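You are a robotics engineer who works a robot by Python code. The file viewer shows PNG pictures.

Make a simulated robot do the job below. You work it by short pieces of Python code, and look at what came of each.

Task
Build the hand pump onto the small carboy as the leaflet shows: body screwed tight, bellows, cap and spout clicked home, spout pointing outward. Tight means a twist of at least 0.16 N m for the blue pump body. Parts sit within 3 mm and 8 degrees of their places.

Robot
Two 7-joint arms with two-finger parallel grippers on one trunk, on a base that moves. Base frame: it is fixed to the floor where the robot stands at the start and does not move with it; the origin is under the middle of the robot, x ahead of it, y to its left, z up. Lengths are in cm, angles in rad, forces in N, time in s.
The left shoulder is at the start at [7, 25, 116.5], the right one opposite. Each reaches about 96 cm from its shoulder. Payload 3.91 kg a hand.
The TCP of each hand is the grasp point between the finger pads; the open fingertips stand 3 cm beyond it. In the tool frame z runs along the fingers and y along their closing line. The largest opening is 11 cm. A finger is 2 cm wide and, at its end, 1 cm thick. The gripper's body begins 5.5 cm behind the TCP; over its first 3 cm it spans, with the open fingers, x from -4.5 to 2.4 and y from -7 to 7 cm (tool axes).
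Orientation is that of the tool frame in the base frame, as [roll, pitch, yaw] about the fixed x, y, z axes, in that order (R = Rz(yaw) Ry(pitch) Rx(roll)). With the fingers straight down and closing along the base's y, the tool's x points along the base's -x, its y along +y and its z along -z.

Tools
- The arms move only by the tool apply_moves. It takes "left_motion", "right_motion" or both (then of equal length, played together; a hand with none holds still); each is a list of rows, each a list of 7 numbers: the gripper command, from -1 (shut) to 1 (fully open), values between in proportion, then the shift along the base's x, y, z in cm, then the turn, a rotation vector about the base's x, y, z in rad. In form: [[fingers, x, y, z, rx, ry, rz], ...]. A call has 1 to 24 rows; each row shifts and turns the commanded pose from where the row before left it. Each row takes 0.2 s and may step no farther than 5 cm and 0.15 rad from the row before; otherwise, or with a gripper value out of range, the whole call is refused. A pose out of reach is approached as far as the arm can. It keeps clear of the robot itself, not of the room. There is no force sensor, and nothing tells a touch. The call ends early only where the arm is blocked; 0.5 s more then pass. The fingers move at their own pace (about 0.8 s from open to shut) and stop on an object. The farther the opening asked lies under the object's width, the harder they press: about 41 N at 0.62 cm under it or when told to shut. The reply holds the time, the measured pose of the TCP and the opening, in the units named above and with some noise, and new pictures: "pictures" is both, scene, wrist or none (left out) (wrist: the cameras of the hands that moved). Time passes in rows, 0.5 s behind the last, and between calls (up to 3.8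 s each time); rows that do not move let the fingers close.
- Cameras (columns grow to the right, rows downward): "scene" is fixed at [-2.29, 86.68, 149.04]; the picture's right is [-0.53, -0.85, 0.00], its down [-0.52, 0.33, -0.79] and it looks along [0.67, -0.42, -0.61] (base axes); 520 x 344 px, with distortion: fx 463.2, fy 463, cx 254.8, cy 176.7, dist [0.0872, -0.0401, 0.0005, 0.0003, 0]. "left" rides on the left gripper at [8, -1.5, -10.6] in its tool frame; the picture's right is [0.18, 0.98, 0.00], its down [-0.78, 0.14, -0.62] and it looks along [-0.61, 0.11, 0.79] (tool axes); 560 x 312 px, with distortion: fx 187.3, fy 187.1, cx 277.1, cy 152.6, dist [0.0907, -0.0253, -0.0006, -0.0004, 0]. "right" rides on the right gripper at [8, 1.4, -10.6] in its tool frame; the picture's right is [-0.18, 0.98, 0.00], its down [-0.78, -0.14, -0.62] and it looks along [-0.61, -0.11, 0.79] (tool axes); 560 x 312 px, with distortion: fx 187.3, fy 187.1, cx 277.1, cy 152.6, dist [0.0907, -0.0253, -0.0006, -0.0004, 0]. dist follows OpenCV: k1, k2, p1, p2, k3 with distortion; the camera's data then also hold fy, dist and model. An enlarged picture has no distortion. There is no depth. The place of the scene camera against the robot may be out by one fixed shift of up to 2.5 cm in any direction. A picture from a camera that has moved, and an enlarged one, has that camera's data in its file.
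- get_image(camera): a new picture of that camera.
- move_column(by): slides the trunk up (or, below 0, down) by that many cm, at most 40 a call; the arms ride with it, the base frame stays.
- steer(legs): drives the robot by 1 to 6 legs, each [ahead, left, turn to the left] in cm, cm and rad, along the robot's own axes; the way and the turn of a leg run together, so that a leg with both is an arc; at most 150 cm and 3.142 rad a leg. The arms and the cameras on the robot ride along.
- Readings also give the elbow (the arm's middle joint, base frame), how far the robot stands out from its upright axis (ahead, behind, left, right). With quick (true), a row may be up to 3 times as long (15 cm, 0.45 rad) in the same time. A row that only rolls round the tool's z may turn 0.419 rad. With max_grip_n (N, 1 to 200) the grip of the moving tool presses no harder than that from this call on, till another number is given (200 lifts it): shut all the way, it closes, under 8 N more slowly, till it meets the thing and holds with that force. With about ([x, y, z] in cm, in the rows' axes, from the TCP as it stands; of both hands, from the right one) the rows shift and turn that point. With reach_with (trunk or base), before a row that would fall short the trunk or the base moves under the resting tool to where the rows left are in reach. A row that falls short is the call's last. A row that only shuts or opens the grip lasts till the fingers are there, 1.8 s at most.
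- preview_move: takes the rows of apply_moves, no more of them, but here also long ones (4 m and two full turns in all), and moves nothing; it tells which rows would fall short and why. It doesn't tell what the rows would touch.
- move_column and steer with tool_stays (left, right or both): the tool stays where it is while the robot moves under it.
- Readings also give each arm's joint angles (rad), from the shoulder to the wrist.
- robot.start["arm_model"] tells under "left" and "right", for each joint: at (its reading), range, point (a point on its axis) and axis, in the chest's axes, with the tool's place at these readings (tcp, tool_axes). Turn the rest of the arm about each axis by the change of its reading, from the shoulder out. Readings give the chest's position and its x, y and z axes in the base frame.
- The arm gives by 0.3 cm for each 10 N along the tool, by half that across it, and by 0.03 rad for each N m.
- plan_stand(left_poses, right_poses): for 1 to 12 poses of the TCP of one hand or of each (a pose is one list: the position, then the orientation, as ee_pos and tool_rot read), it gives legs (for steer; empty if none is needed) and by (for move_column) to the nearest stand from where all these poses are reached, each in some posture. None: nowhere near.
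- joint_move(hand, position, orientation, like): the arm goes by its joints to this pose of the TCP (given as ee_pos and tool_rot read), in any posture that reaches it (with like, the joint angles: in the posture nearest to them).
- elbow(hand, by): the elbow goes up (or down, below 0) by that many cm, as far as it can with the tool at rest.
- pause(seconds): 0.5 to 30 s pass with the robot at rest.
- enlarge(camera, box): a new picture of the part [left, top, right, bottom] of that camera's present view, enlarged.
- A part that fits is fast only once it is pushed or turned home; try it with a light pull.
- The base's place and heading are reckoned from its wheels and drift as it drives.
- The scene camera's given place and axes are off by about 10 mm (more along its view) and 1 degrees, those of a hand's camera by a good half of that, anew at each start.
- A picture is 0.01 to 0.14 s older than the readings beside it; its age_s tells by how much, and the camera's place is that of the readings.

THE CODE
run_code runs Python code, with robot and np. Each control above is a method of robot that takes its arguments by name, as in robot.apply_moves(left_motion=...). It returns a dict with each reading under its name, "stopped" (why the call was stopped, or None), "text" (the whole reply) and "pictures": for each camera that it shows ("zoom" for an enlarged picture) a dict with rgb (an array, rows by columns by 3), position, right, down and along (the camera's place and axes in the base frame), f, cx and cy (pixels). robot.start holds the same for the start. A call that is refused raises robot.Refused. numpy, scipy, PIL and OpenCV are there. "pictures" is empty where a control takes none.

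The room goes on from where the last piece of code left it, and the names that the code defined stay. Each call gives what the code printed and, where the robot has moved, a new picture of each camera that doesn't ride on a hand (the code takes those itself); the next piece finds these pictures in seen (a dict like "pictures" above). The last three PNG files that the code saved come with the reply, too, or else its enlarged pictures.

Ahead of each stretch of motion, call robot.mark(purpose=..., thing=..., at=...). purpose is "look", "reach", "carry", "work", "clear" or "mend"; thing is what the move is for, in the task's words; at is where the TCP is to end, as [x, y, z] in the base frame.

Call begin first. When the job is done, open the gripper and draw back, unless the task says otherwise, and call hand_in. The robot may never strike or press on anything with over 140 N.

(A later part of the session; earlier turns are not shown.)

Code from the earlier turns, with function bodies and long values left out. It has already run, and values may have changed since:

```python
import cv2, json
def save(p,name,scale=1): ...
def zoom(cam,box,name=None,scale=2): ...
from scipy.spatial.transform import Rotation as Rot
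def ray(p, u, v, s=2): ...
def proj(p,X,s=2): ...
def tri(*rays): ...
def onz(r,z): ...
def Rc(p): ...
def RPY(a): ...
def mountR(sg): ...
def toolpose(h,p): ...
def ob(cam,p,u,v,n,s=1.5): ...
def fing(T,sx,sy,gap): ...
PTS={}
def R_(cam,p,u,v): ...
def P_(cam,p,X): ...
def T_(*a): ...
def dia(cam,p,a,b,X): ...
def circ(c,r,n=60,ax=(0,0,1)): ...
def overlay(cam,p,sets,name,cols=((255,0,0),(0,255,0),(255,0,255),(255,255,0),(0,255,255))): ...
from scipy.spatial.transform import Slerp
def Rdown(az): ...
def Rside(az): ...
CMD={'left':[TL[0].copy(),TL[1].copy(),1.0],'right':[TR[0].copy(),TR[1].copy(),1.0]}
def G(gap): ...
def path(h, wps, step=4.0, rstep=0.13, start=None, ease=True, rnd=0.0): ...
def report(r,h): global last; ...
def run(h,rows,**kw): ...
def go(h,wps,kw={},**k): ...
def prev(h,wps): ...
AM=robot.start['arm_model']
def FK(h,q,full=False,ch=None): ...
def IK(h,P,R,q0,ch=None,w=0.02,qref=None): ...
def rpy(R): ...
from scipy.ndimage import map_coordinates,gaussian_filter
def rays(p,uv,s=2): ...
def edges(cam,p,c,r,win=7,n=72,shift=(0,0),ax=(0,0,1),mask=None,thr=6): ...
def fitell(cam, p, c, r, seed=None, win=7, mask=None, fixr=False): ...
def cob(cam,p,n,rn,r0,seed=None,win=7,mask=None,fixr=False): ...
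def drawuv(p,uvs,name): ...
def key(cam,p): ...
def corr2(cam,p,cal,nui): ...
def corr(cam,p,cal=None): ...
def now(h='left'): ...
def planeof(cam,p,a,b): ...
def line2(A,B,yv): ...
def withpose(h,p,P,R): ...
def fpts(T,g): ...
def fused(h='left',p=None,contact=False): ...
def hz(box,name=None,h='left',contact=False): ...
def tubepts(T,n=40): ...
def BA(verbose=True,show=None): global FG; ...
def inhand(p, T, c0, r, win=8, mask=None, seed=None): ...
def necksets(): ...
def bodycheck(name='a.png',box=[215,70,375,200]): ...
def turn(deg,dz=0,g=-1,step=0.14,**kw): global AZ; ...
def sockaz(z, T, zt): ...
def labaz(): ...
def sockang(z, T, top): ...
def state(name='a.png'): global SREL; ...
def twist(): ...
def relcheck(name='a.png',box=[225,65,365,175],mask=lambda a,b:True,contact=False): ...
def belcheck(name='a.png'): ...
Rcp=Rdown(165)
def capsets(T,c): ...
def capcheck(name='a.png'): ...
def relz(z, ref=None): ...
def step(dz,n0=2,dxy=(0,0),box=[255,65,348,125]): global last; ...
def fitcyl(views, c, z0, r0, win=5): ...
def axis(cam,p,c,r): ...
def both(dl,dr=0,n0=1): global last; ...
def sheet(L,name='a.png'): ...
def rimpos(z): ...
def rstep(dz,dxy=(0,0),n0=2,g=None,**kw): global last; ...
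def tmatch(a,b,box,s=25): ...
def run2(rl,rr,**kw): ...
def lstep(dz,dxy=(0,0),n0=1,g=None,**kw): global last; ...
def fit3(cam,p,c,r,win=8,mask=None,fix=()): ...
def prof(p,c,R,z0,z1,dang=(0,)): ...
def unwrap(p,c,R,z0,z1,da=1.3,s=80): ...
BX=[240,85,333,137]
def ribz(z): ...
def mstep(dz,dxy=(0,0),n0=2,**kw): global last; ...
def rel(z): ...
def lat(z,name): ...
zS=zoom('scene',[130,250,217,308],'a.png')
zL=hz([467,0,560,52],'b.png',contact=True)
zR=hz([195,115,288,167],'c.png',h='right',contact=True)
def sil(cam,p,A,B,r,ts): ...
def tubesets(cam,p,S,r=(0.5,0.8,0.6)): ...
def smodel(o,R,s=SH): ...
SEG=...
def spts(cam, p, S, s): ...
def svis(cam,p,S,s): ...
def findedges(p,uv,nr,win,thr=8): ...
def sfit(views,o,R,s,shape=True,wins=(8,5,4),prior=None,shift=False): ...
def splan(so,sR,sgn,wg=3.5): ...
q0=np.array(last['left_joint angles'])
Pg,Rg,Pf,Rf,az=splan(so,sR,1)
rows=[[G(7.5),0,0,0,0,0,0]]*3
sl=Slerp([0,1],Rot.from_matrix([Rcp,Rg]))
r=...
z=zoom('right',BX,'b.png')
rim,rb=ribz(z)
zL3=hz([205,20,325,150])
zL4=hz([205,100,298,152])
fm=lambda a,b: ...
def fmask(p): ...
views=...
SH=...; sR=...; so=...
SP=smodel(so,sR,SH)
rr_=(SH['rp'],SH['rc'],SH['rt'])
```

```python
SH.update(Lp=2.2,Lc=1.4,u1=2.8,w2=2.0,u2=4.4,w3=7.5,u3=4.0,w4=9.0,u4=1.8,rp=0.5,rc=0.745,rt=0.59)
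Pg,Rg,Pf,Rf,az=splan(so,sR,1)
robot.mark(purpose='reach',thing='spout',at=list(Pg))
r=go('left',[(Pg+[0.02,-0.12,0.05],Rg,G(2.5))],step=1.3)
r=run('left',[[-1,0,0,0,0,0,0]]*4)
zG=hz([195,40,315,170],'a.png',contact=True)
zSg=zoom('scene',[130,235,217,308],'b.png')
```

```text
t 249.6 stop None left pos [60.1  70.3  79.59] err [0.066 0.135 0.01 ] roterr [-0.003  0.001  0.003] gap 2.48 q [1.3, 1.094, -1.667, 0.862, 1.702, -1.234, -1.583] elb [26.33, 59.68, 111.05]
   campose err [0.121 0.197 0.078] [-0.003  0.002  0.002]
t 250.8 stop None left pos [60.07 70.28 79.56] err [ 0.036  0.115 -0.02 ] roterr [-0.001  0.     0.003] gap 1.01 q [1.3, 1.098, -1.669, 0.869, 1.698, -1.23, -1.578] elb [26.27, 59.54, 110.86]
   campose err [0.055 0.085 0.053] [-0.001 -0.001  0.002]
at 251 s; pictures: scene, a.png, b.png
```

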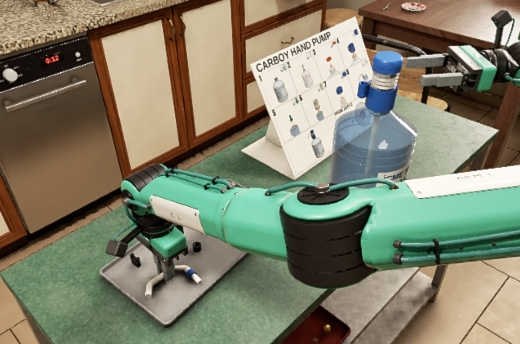

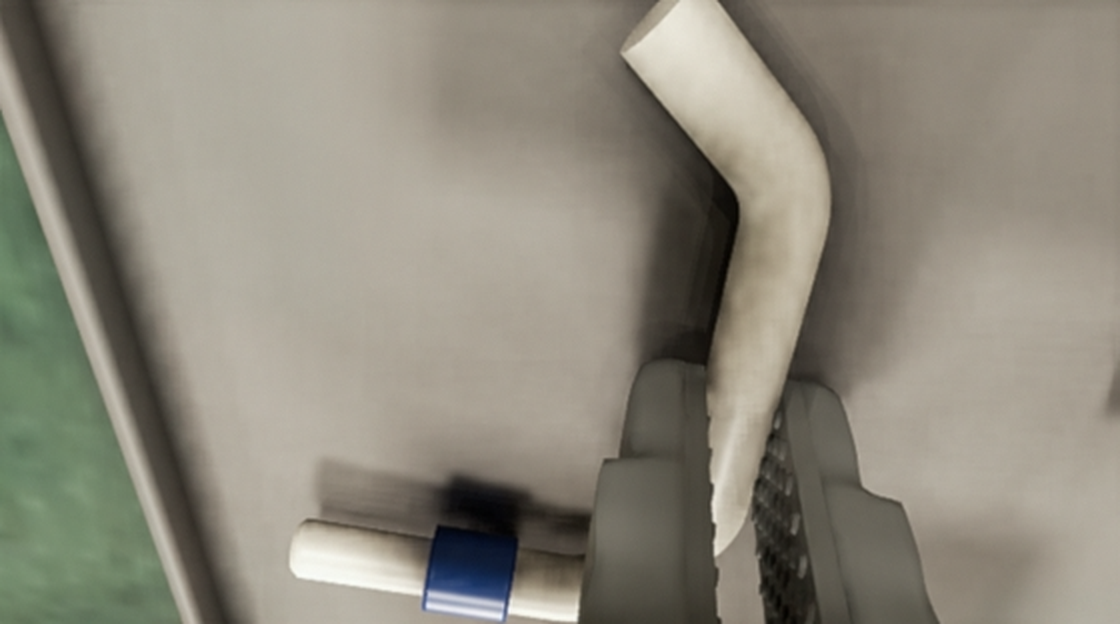

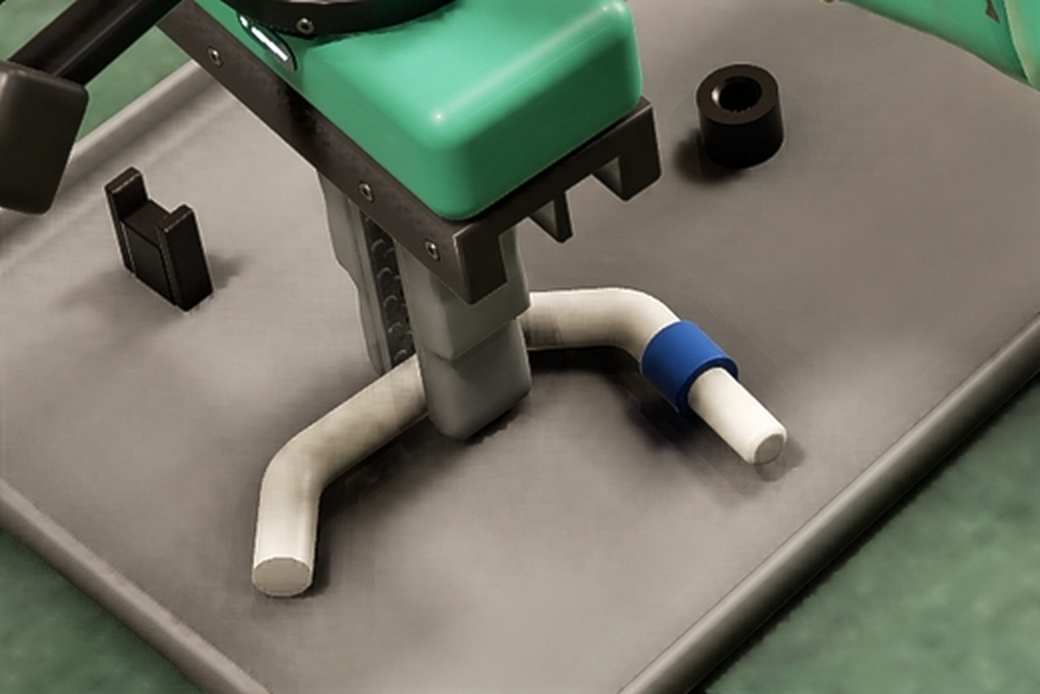

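```python
zG=hz([195,30,315,175],contact=True);zG2=hz([185,135,278,187],contact=True)
TG=fused('left',None,True)
views=[('scene',zSg,lambda a,b:not(370<a<540)),('left',zG,fmask(zG)),('left',zG2,fmask(zG2))]
so2,sR2,_=sfit(views,so,sR,SH,shape=False,shift=True,wins=(10,6,4),prior=lambda o,R,s:np.array([(smodel(o,R,s)['P3'][2]-76.99)/0.05]))
print(so2-so,Rot.from_matrix(sR2@sR.T).as_rotvec())
SP2=smodel(so2,sR2,SH);rr_=(SH['rp'],SH['rc'],SH['rt'])
overlay('left',zG,tubesets('left',zG,SP2,rr_),'a.png');overlay('left',zG2,tubesets('left',zG2,SP2,rr_),'b.png');overlay('scene',zSg,tubesets('scene',zSg,SP2,rr_),'c.png')
oT=TG[1].T@(so2-TG[0]);RT=TG[1].T@sR2;print(oT,RT)
for k in SP2: print(k,TG[1].T@(SP2[k]-TG[0]))
```

```text
n [np.int64(79), np.int64(74), np.int64(27)] med 0.42 shifts [ 0.6 -3.8 -1.9  4.6 -2.1 -5.7]
[ 0.079 -0.047 -0.032] [-0.004  0.001  0.002]
[-3.2   -4.525  2.393] [[ 0.997 -0.073 -0.001]
 [ 0.073  0.996 -0.052]
 [ 0.005  0.052  0.999]]
P0 [-3.039 -6.717  2.278]
C0 [-3.2   -4.525  2.393]
C1 [-3.303 -3.131  2.466]
P1 [-3.405 -1.737  2.539]
P2 [-1.528  0.003  2.631]
P3 [3.986 0.007 2.636]
P4 [ 5.644 -2.074  2.528]
at 251 s; pictures: a.png, b.png, c.png
```

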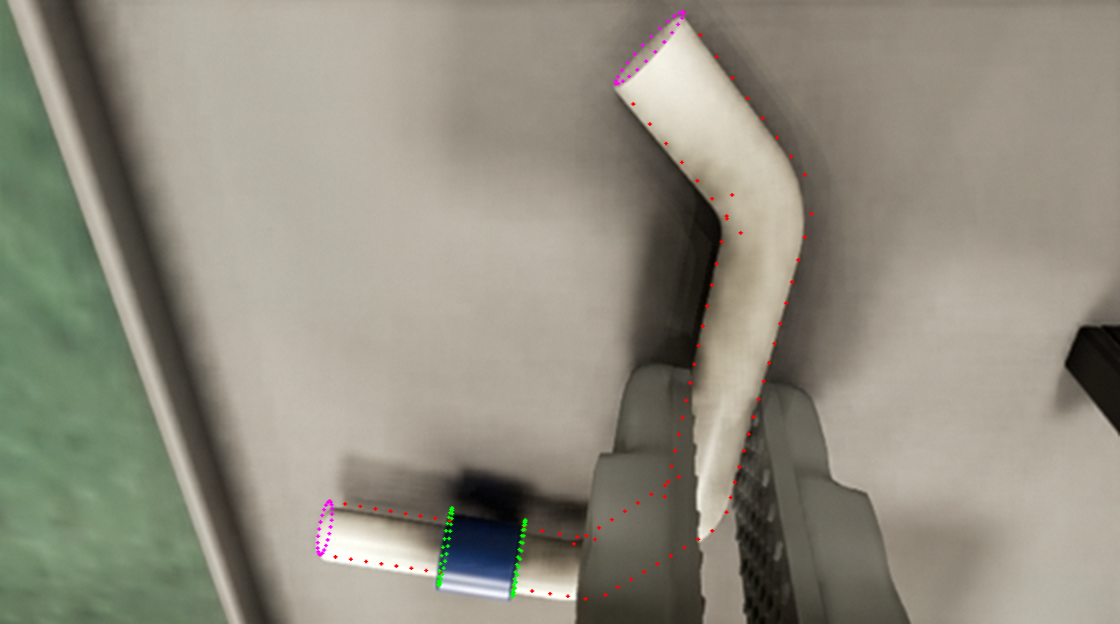

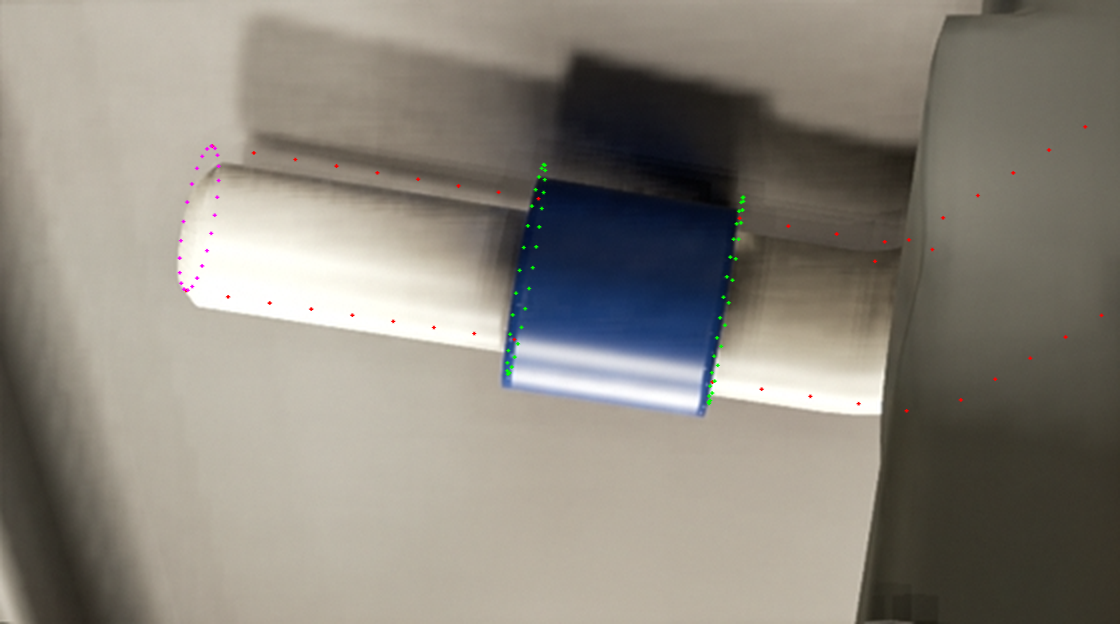

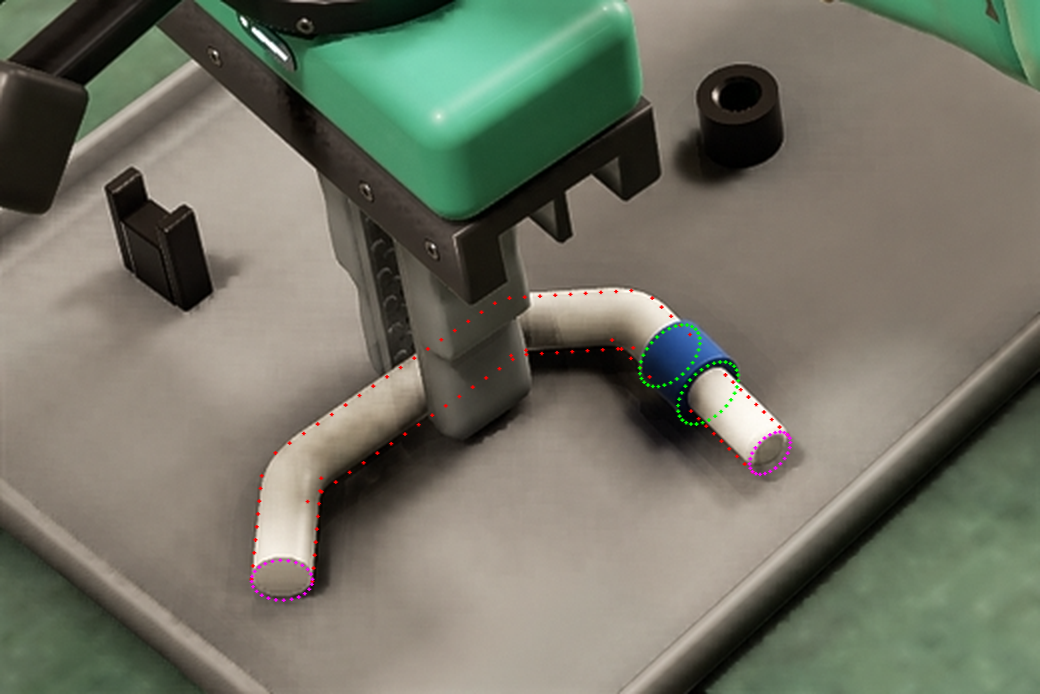

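```python
oT=oT+np.array([-0.08,0,-0.03])
def sfinal(oT,RT,h=0.,azd=64.3,sock=None):
    a=np.radians(azd);w=np.array([np.cos(a),np.sin(a),0]);u=np.array([0,0,1.]);F=np.c_[w,u,np.cross(w,u)]
    Rf=F@RT.T;return (PTS['sock2'] if sock is None else sock)+[0,0,h]-Rf@oT,Rf
Pf,Rf=sfinal(oT,RT);print(Pf,Rf)
sl=Slerp([0,1],Rot.from_matrix([CMD['left'][1],Rf]));wv=np.array([.434,.901,0])
P0_=CMD['left'][0].copy()
wps=[(P0_+[0,0,7],None,-1),([59.5,58,106],sl(0.5).as_matrix(),-1),(Pf+wv*8+[0,0,6.5],Rf,-1),(Pf+wv*0.6+[0,0,5.6],Rf,-1),(Pf+[0,-0.12,3.7],Rf,-1)]
prev('left',[(p,CMD['left'][1] if R is None else R,g) for p,R,g in wps])
rows=path('left',wps,step=3.6,rstep=0.12,rnd=0.7)
# clearance of the spout and the hand from pump, carboy and table along the way
p,R=CMD['left'][0].copy(),CMD['left'][1].copy();mn=[]
H=np.array([[x,y,z] for x in(-4.5,2.4) for y in(-7,7) for z in(-5.5,-9)]+[[8,-1.5,-10.6],[0,0,3]])
for x in rows:
    p=p+x[1:4];R=Rot.from_rotvec(x[4:7]).as_matrix()@R;S=np.array(list(smodel(p+R@oT,R@RT,SH).values()));Hh=p+H@R.T
    d=lambda X:np.min(np.maximum(np.hypot(X[:,0]-58.03,X[:,1]-20.7)-np.where(X[:,2]<100,8.6,3.0),X[:,2]-111.2))
    mn.append((round(d(S),1),round(d(Hh),1),round(min(S[:,2].min(),Hh[:,2].min()),1)))
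print(len(rows),[tuple(map(float,m)) for m in mn])
```

```text
[ 58.992  28.688 109.945] [[ 0.432 -0.015  0.902]
 [ 0.899  0.089 -0.429]
 [-0.073  0.996  0.052]]
every row is in reach
21 [(36.4, 35.0, 78.1), (36.4, 35.0, 81.1), (35.9, 34.5, 84.2), (34.5, 33.4, 86.9), (33.0, 32.1, 89.0), (31.4, 30.9, 91.1), (29.9, 33.7, 93.3), (28.2, 32.0, 95.5), (26.6, 32.8, 97.7), (24.9, 31.3, 99.8), (27.7, 29.0, 101.2), (24.8, 26.2, 102.4), (21.8, 23.4, 103.7), (18.8, 20.6, 105.0), (15.9, 17.7, 106.3), (13.1, 14.8, 107.7), (10.4, 11.8, 108.5), (7.5, 8.9, 108.6), (4.1, 6.6, 108.2), (1.6, 5.2, 107.3), (0.9, 4.5, 106.0)]
at 251 s; pictures: scene
```

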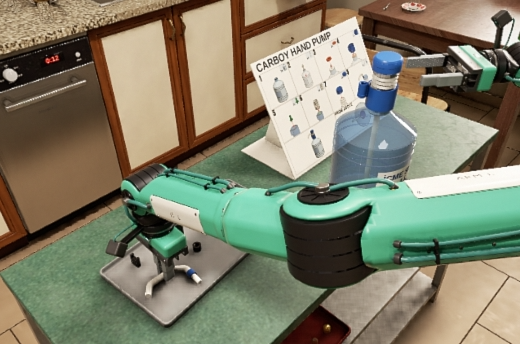

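```python
robot.mark(purpose='carry',thing='spout',at=list(Pf))
wps=[(P0_+[0,0,7],None,-1),([59.5,58,106],sl(0.5).as_matrix(),-1),(Pf+wv*8+[0,0,6.0],Rf,-1),(Pf+wv*1.8+[0,0,4.8],Rf,-1)]
rows=path('left',wps,step=3.6,rstep=0.12,rnd=0.7)
rows=rows+path('left',[(Pf+wv*0.3+[0,-0.12,3.6],Rf,-1)],step=0.9,start=[wps[-1][0],Rf,-1])+[[-1,0,0,0,0,0,0]]
r=run('left',rows)
save(r['pictures']['left'],'a.png',2)
zA=hz([165,125,285,192],'b.png',contact=True)
zP2=zoom('scene',[325,35,412,115],'c.png')
```

```text
t 256.9 stop None left pos [ 59.15  29.13 113.58] err [0.028 0.292 0.035] roterr [-0.003 -0.    -0.002] gap 1.01 q [0.953, 1.354, -1.005, 2.25, -0.15, -0.41, 0.08] elb [15.86, 63.67, 111.23]
   campose err [0.072 0.205 0.246] [-0.002  0.002 -0.004]
at 257 s; pictures: scene, a.png, b.png, c.png
```

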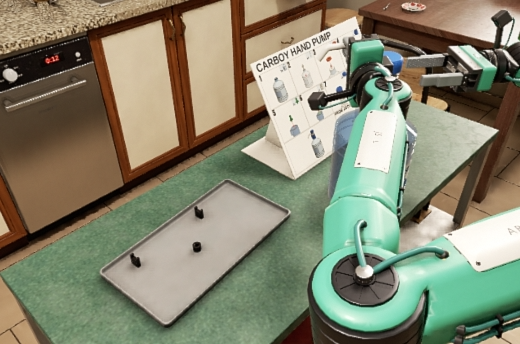

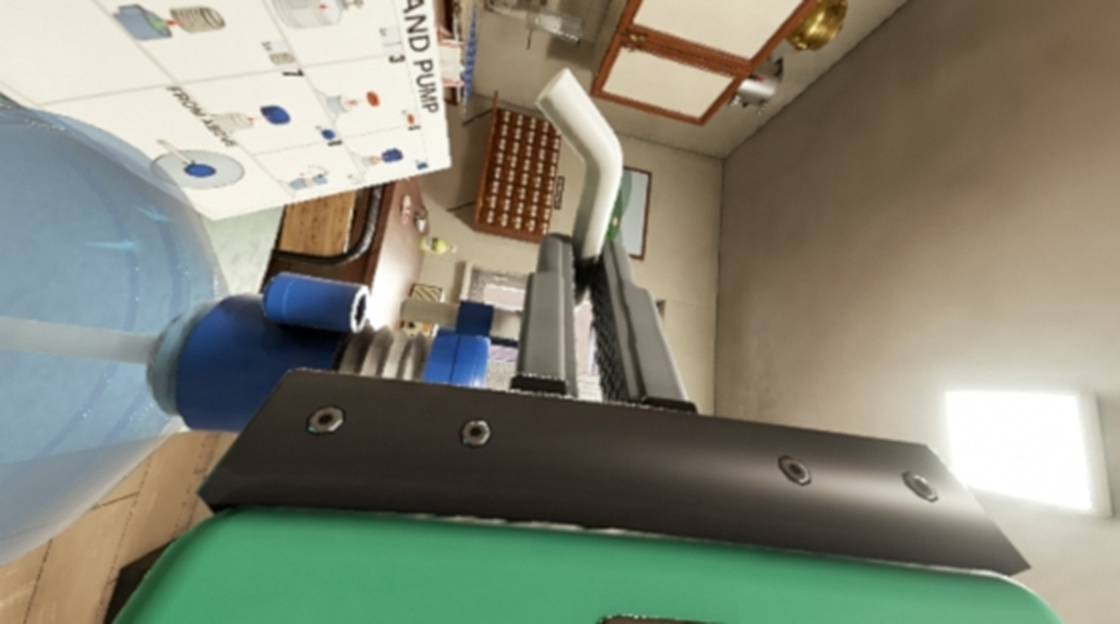

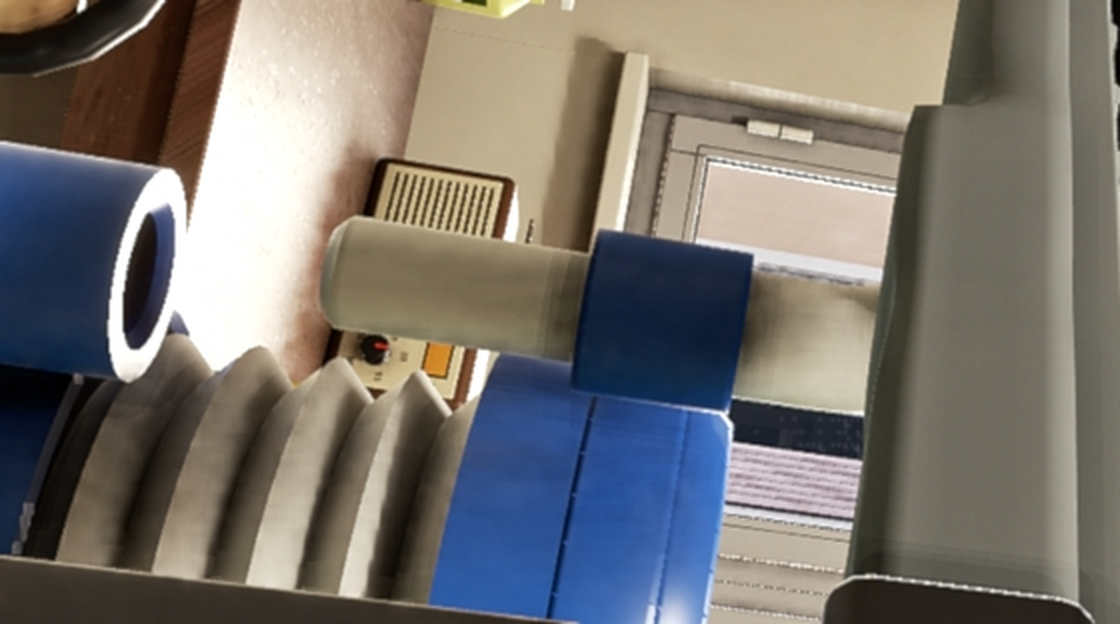

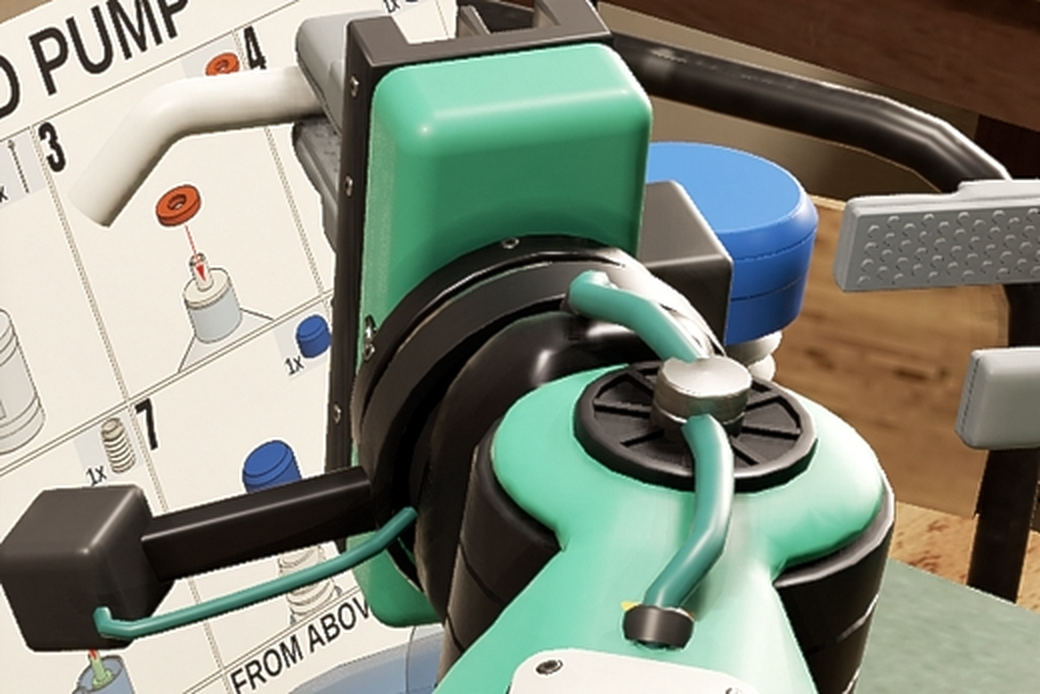

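```python
TA=fused('left',None,True);print(TA[0])
zRr=hz([215,5,335,100],h='right',contact=True)
S=smodel(TA[0]+TA[1]@oT,TA[1]@RT,SH)
sk=PTS['sock2'];sks=[circ(sk,.95,60),circ(sk,.66,40),circ(sk-[0,0,2.3],.95,60)]
overlay('left',zA,tubesets('left',zA,S,rr_)+[np.vstack(sks)],'a.png')
overlay('right',zRr,tubesets('right',zRr,S,rr_)+[np.vstack([circ([58.0,20.62,111.1],2.4)])],'b.png')
zB=hz([120,20,330,200],contact=True)
overlay('left',zB,tubesets('left',zB,S,rr_)+[np.vstack(sks+[circ([58.03,20.70,105.21],2.95)])],'c.png')
```

```text
[ 59.159  29.113 113.622]
at 257 s; pictures: a.png, b.png, c.png
```

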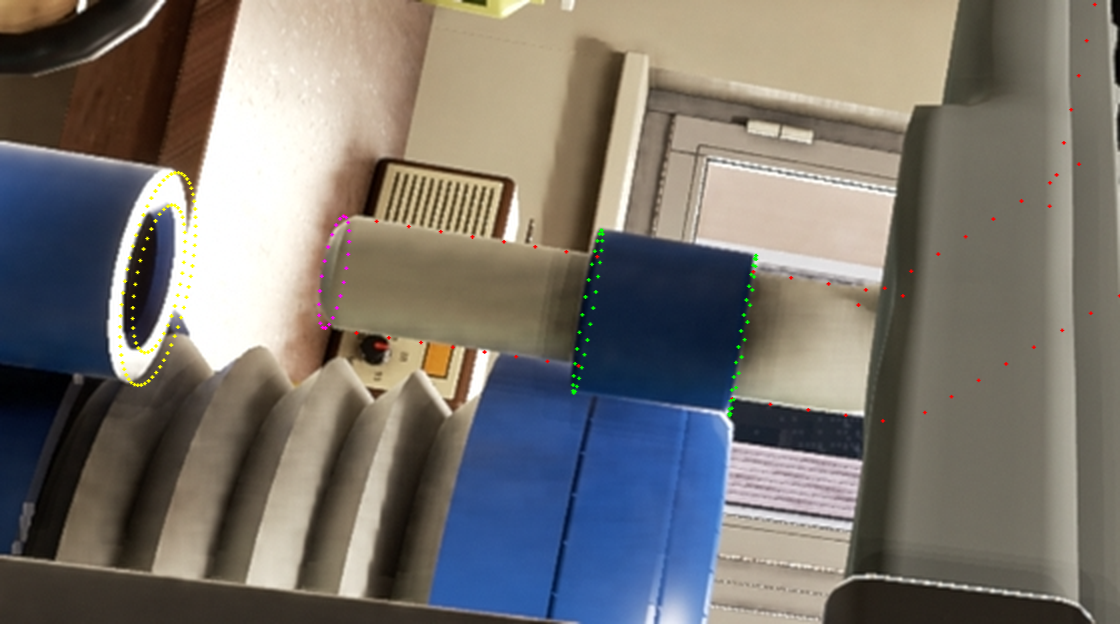

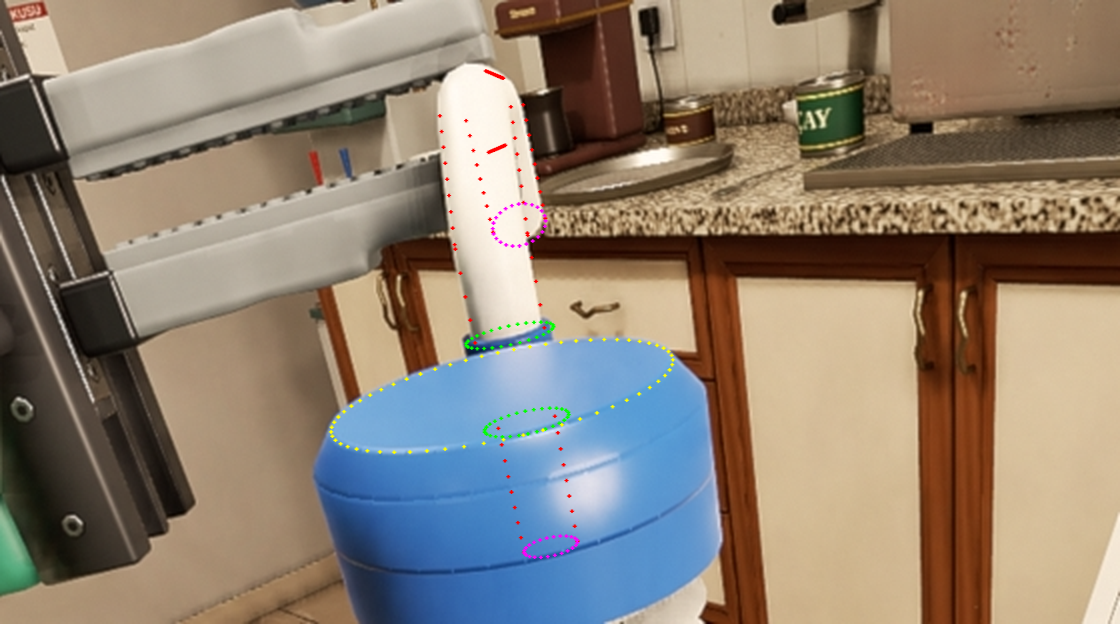

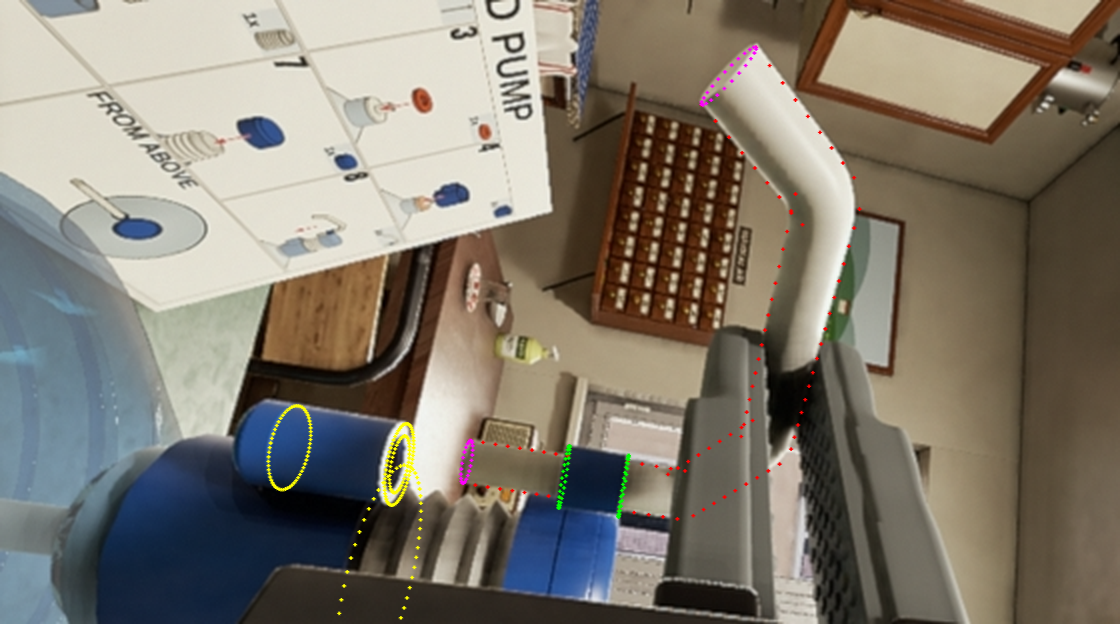

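```python
dv=np.array([.901,-.434,0])
e=S['P0']-PTS['sock2'];print('w,d,z',e@wv,e@dv,e[2],'axis',(S['C1']-S['P0'])/3.6)
cor=-(e@wv-0.04)*wv-(e@dv-0.05)*dv+[0,0,-(e[2]+0.09-0.2)];print(cor)
r=go('left',[(CMD['left'][0]+cor,None,-1)],step=0.45)
r=run('left',[[-1,0,0,0,0,0,0]])
def scheck():
    global TA,S,zA,zRr
    zA=hz([175,128,268,180],contact=True);TA=fused('left',zA,True);zRr=hz([215,20,335,115],h='right',contact=True)
    S=smodel(TA[0]+TA[1]@oT,TA[1]@RT,SH);e=S['P0']-PTS['sock2'];print('w,d,z',e@wv,e@dv,e[2])
    overlay('left',zA,tubesets('left',zA,S,rr_)+[np.vstack(sks[:2])],'a.png')
    overlay('right',zRr,tubesets('right',zRr,S,rr_)+[np.vstack([circ([58.0,20.62,111.1],2.4)])],'b.png')
    save(zA,'c.png',2)
scheck()
```

```text
w,d,z 0.4313503296516118 -0.04138111456348522 1.4875609632876774 axis [0.001 0.003 1.   ]
[-0.088 -0.392 -1.378]
t 258.2 stop None left pos [ 58.94  28.66 112.17] err [-0.094  0.214  0.002] roterr [-0.003 -0.    -0.002] gap 1.01 q [0.894, 1.342, -0.986, 2.251, -0.229, -0.419, 0.126] elb [15.73, 63.42, 110.86]
   campose err [-0.113  0.29  -0.083] [-0.001  0.002 -0.003]
t 258.5 stop None left pos [ 58.94  28.66 112.17] err [-0.094  0.214  0.002] roterr [-0.003 -0.    -0.002] gap 1.01 q [0.895, 1.342, -0.986, 2.251, -0.227, -0.419, 0.124] elb [15.73, 63.42, 110.86]
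   campose err [-0.112  0.289 -0.09 ] [-0.001  0.002 -0.003]
w,d,z -0.06605171116012153 -0.0391608055171313 0.03192471924859319
at 259 s; pictures: scene, a.png, b.png, c.png
```

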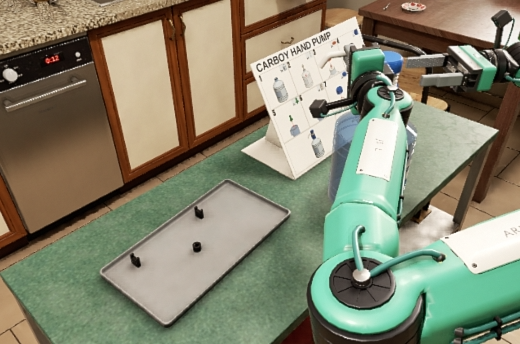

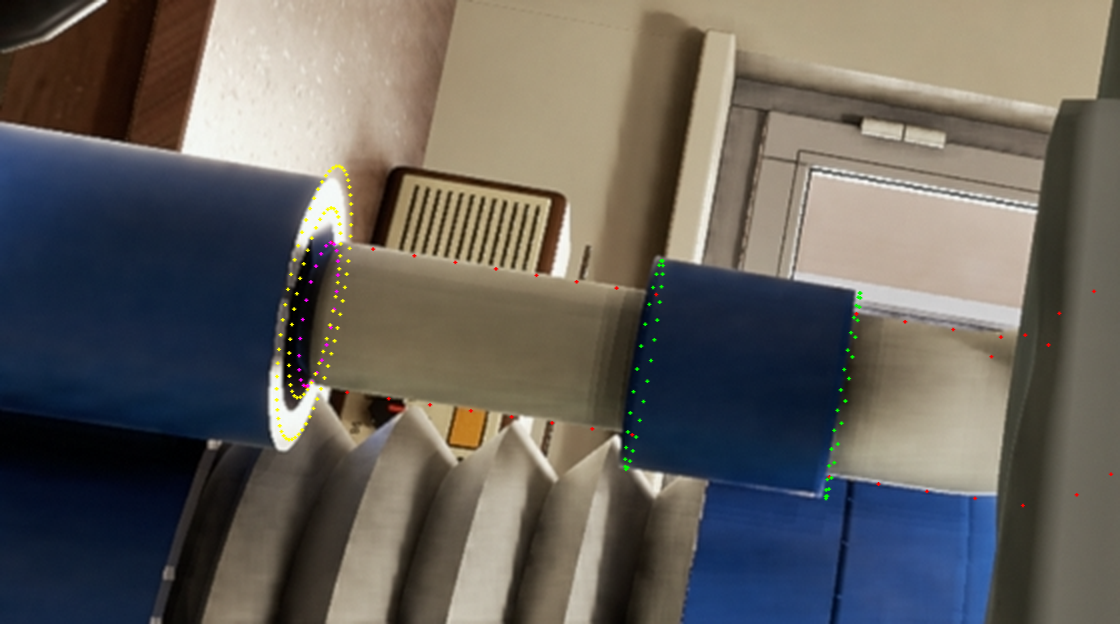

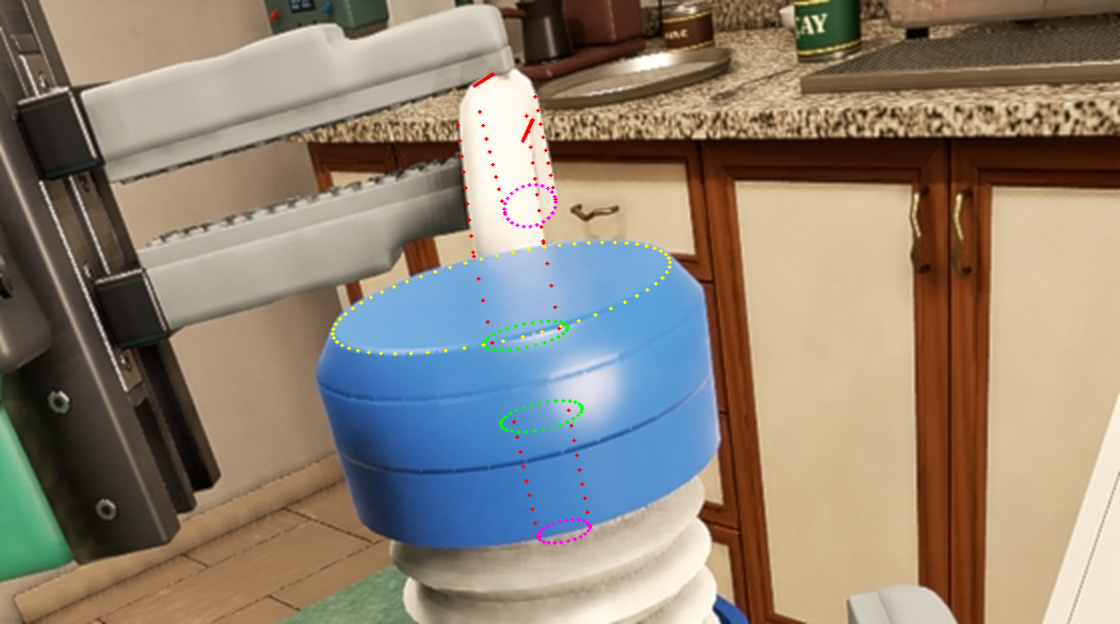

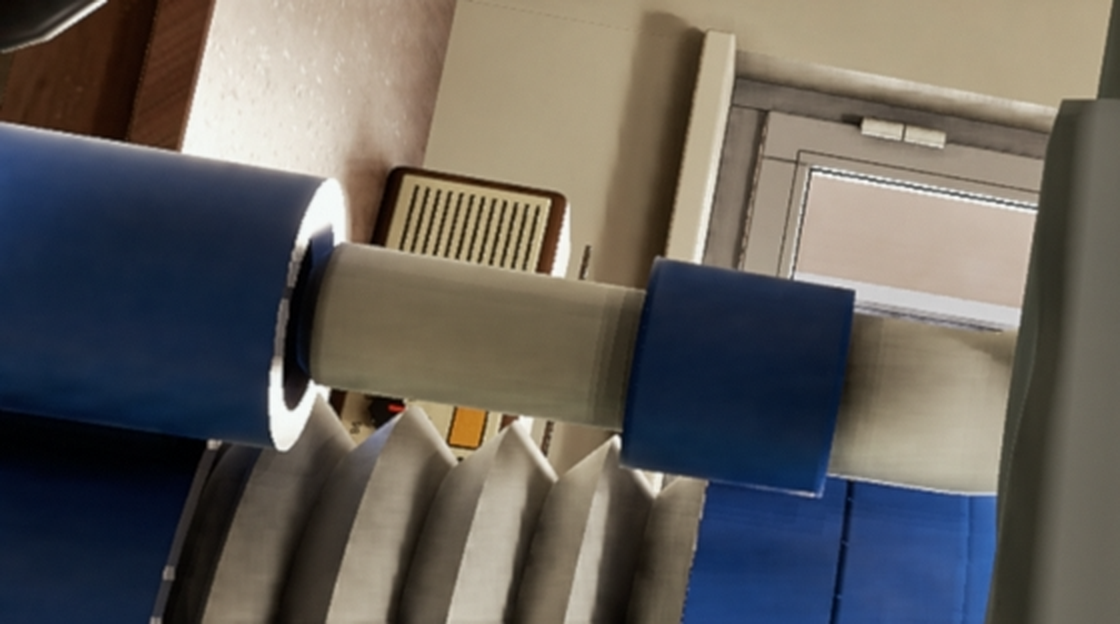

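```python
robot.mark(purpose='work',thing='spout',at=list(Pf))
zA0=zA
r=go('left',[(CMD['left'][0]-0.035*wv+0.05*dv+[0,0,-0.5],None,-1)],step=0.25)
z1=zoom('left',[175,128,268,180])
e=np.array(last['left_ee_pos'])-CMD['left'][0]
if e[2]<0.22: r=go('left',[(CMD['left'][0]+[0,0,-1.25],None,-1)],step=0.35);r=run('left',[[-1,0,0,0,0,0,0]])
scheck();sheet([zA0,z1,zA],'c.png');print(last['chest axes'][2])
```

```text
t 259.6 stop None left pos [ 59.12  28.66 111.66] err [ 0.056  0.267 -0.008] roterr [-0.002  0.002 -0.002] gap 1.01 q [0.878, 1.337, -0.981, 2.248, -0.25, -0.419, 0.136] elb [16.3, 63.46, 110.39]
   campose err [0.087 0.194 0.029] [-0.002  0.002 -0.003]
t 260.9 stop None left pos [ 59.11  28.7  110.53] err [0.046 0.307 0.112] roterr [-0.003 -0.    -0.002] gap 1.01 q [0.827, 1.328, -0.963, 2.243, -0.316, -0.417, 0.175] elb [15.71, 63.64, 109.57]
   campose err [ 0.072  0.253 -0.003] [-0.     0.001 -0.003]
t 261.2 stop None left pos [ 59.1   28.7  110.55] err [0.036 0.307 0.132] roterr [-0.003 -0.    -0.002] gap 1.01 q [0.827, 1.328, -0.963, 2.243, -0.316, -0.417, 0.175] elb [15.71, 63.64, 109.57]
   campose err [0.062 0.253 0.006] [-0.     0.001 -0.003]
w,d,z 0.03691815403438625 0.09198525660795358 -1.5900245176846681
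[0.0031, 0.0014, 1.0]
at 261 s; pictures: scene, a.png, b.png, c.png
```

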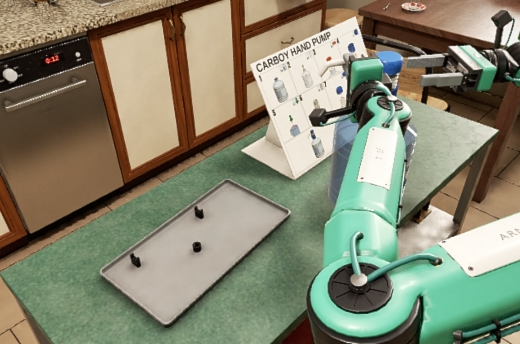

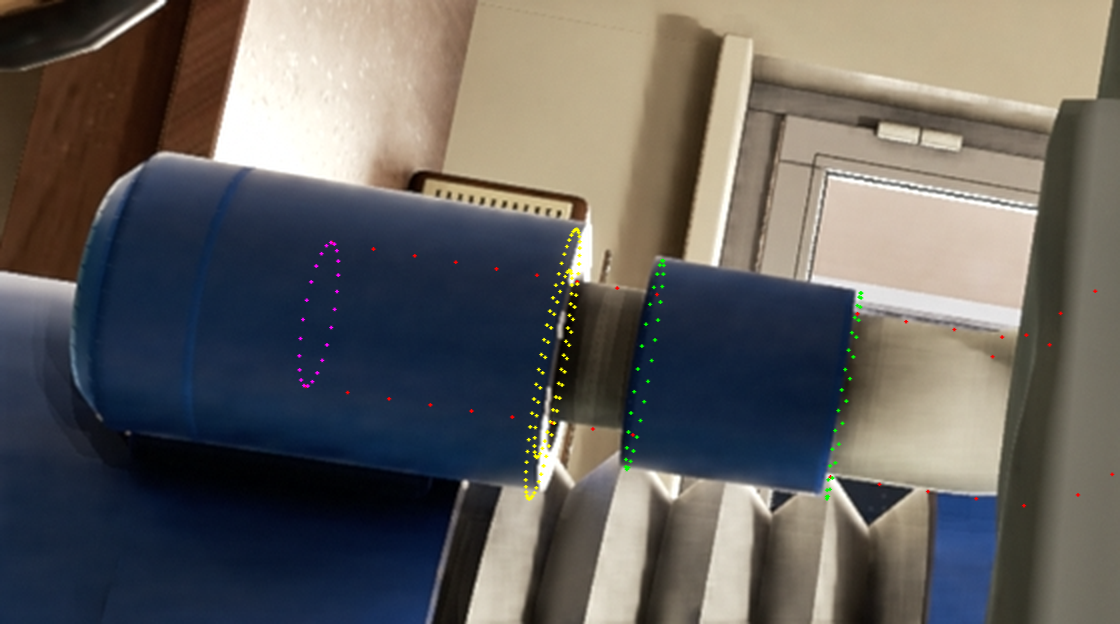

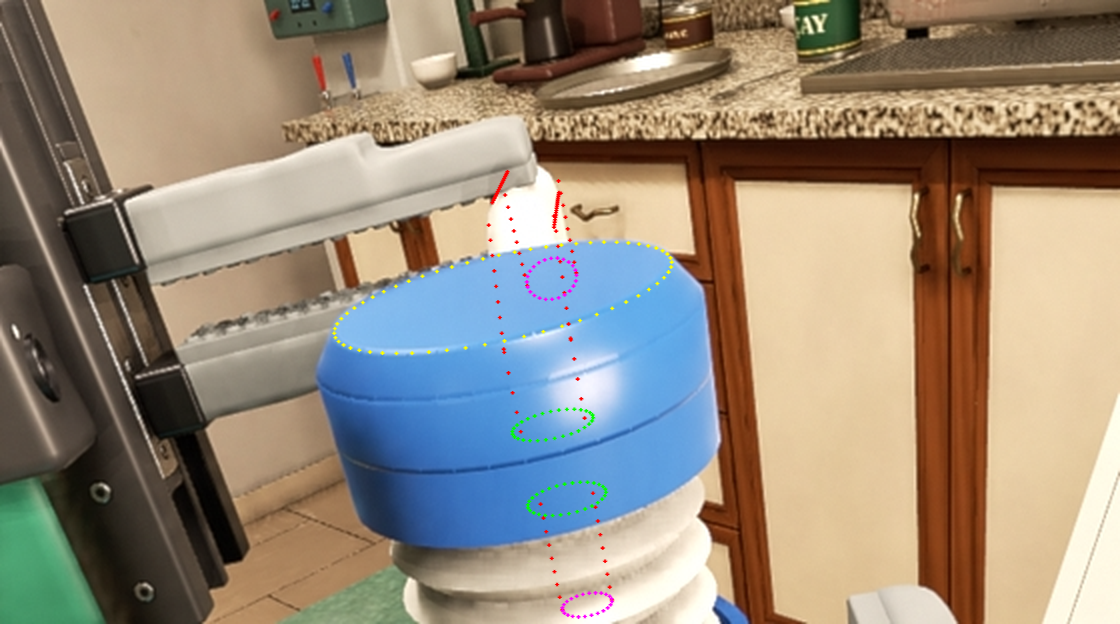

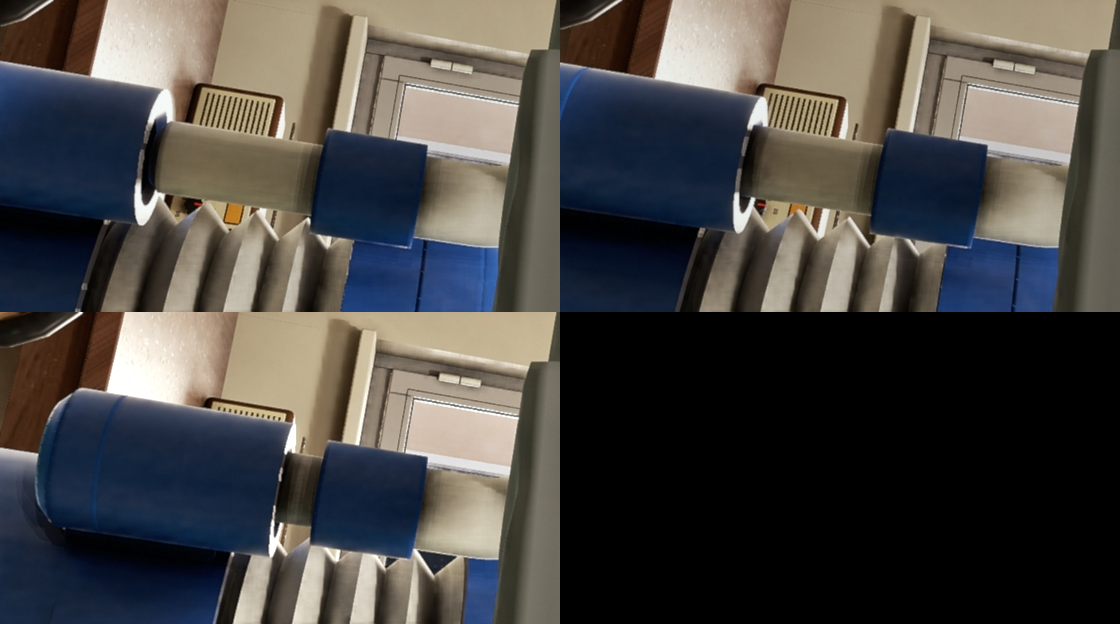

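```python
Zs0=zoom('left',[175,128,268,180]);REC=[]
def sgap(z):
    im=z['rgb'].astype(float);b=gaussian_filter(im[...,2]-im[...,0],0.6)
    # socket groove / end and collar, by template
    a=tmatch(Zs0,z,(30,95,130,200),55);c=tmatch(Zs0,z,(395,150,450,235),10);return a,c
def sstep(dz,n0=2,dxy=(0,0),g=None,**kw):
    g=CMD['left'][2] if g is None else g
    r=robot.apply_moves(left_motion=[[g,dxy[0],dxy[1],dz,0,0,0]]+[[g,0,0,0,0,0,0]]*n0,pictures='none',**kw)
    CMD['left'][0]=CMD['left'][0]+[dxy[0],dxy[1],dz];CMD['left'][2]=g
    global last;last=r
    z=zoom('left',[175,128,268,180]);REC.append(z);a,c=sgap(z)
    print('t',r['t'],'cmd %.2f'%CMD['left'][0][2],'ee',r['left_ee_pos'],'sock',a,'collar',c,'travel %.3f'%((a[0]-c[0])/70.5),'gap',r['left_finger_gap'],r['chest axes'][2][:2],r['stopped']);return (a[0]-c[0])/70.5
c0=CMD['left'][0][2];print(c0)
for d in (-0.2,-0.12,-0.1,-0.1,-0.1,-0.1): sstep(d)
sheet(REC)
```

```text
110.41762374533526
t 261.9 cmd 110.22 ee [59.15, 28.65, 110.13] sock (20.0, 2.25, 0.95) collar (0.0, -0.75, 0.997) travel 0.284 gap 1.01 [0.0031, 0.0014] None
t 262.6 cmd 110.10 ee [59.04, 28.62, 110.01] sock (29.25, 4.0, 0.93) collar (0.0, 0.0, 0.999) travel 0.415 gap 1.01 [0.0031, 0.0014] None
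t 263.3 cmd 110.00 ee [59.08, 28.62, 110.0] sock (29.5, 4.75, 0.931) collar (0.25, -1.25, 0.995) travel 0.415 gap 1.01 [0.0029, 0.0014] None
t 264.0 cmd 109.90 ee [59.12, 28.6, 110.0] sock (32.25, 5.25, 0.931) collar (0.25, -0.5, 0.997) travel 0.454 gap 1.01 [0.0027, 0.0014] None
t 264.7 cmd 109.80 ee [59.06, 28.5, 109.87] sock (38.75, 3.0, 0.925) collar (0.25, -1.25, 0.99) travel 0.546 gap 1.01 [0.0025, 0.0012] None
t 265.4 cmd 109.70 ee [59.06, 28.51, 109.86] sock (38.75, 3.5, 0.927) collar (0.25, -1.25, 0.988) travel 0.546 gap 1.01 [0.0024, 0.0011] None
at 265 s; pictures: scene, a.png
```

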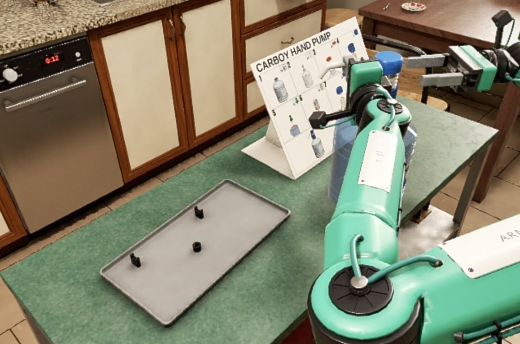

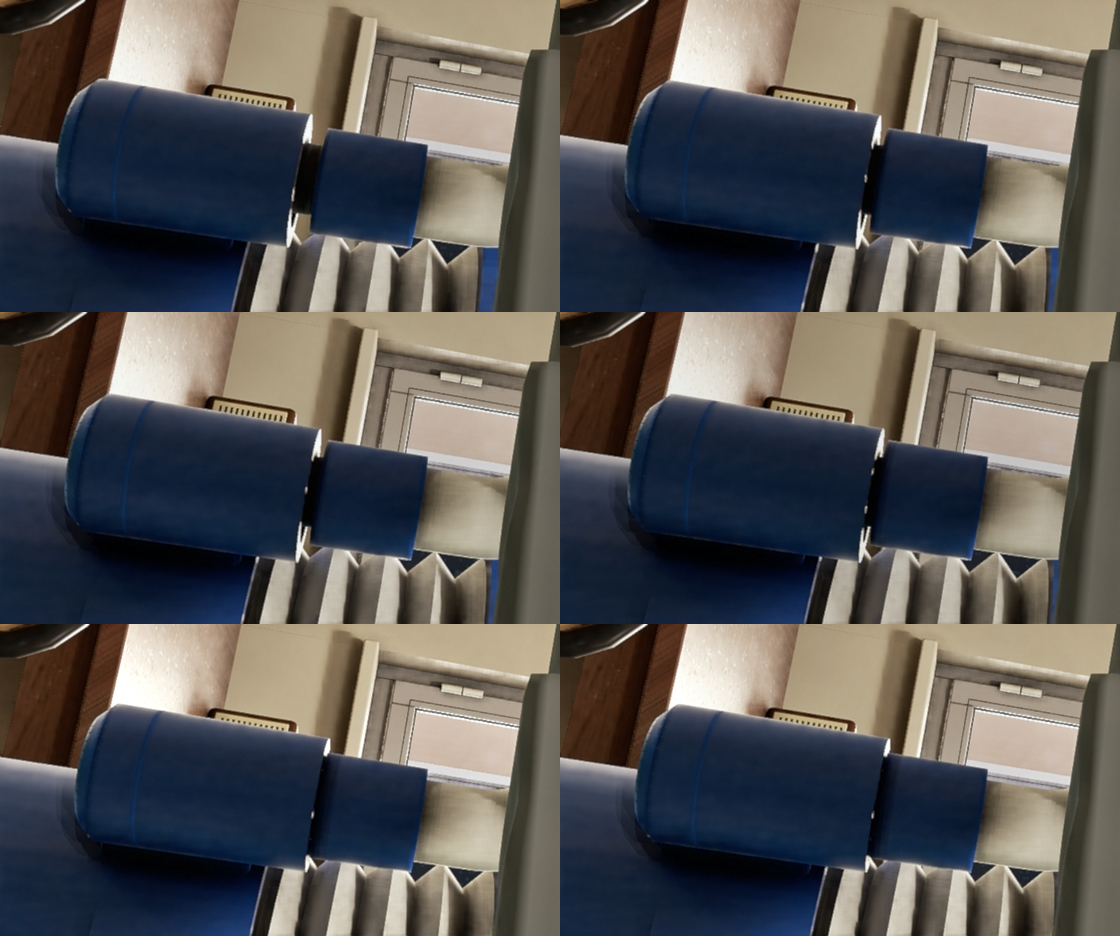

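```python
REC=[]
sstep(-0.12)
sstep(+0.36)
for d in (0.07,0.07,0.07):
    if sstep(d)<0.49: break
sheet(REC)
```

```text
t 266.1 cmd 109.58 ee [59.05, 28.51, 109.86] sock (38.75, 4.25, 0.93) collar (0.5, -1.25, 0.985) travel 0.543 gap 1.01 [0.0023, 0.001] None
t 267.0 cmd 109.94 ee [59.06, 28.5, 109.87] sock (38.75, 3.5, 0.926) collar (0.0, 0.0, 0.996) travel 0.550 gap 1.01 [0.0027, 0.0014] None
t 267.7 cmd 110.01 ee [59.05, 28.49, 109.89] sock (38.5, 3.0, 0.928) collar (-0.25, 0.5, 0.996) travel 0.550 gap 1.01 [0.003, 0.0014] None
t 268.4 cmd 110.08 ee [59.06, 28.48, 109.9] sock (38.5, 2.0, 0.927) collar (-0.5, 0.75, 0.991) travel 0.553 gap 1.01 [0.0033, 0.0015] None
t 269.1 cmd 110.15 ee [59.05, 28.47, 109.9] sock (38.75, 1.75, 0.927) collar (-0.5, 1.25, 0.989) travel 0.557 gap 1.01 [0.0033, 0.0015] None
at 269 s; pictures: scene, a.png
```

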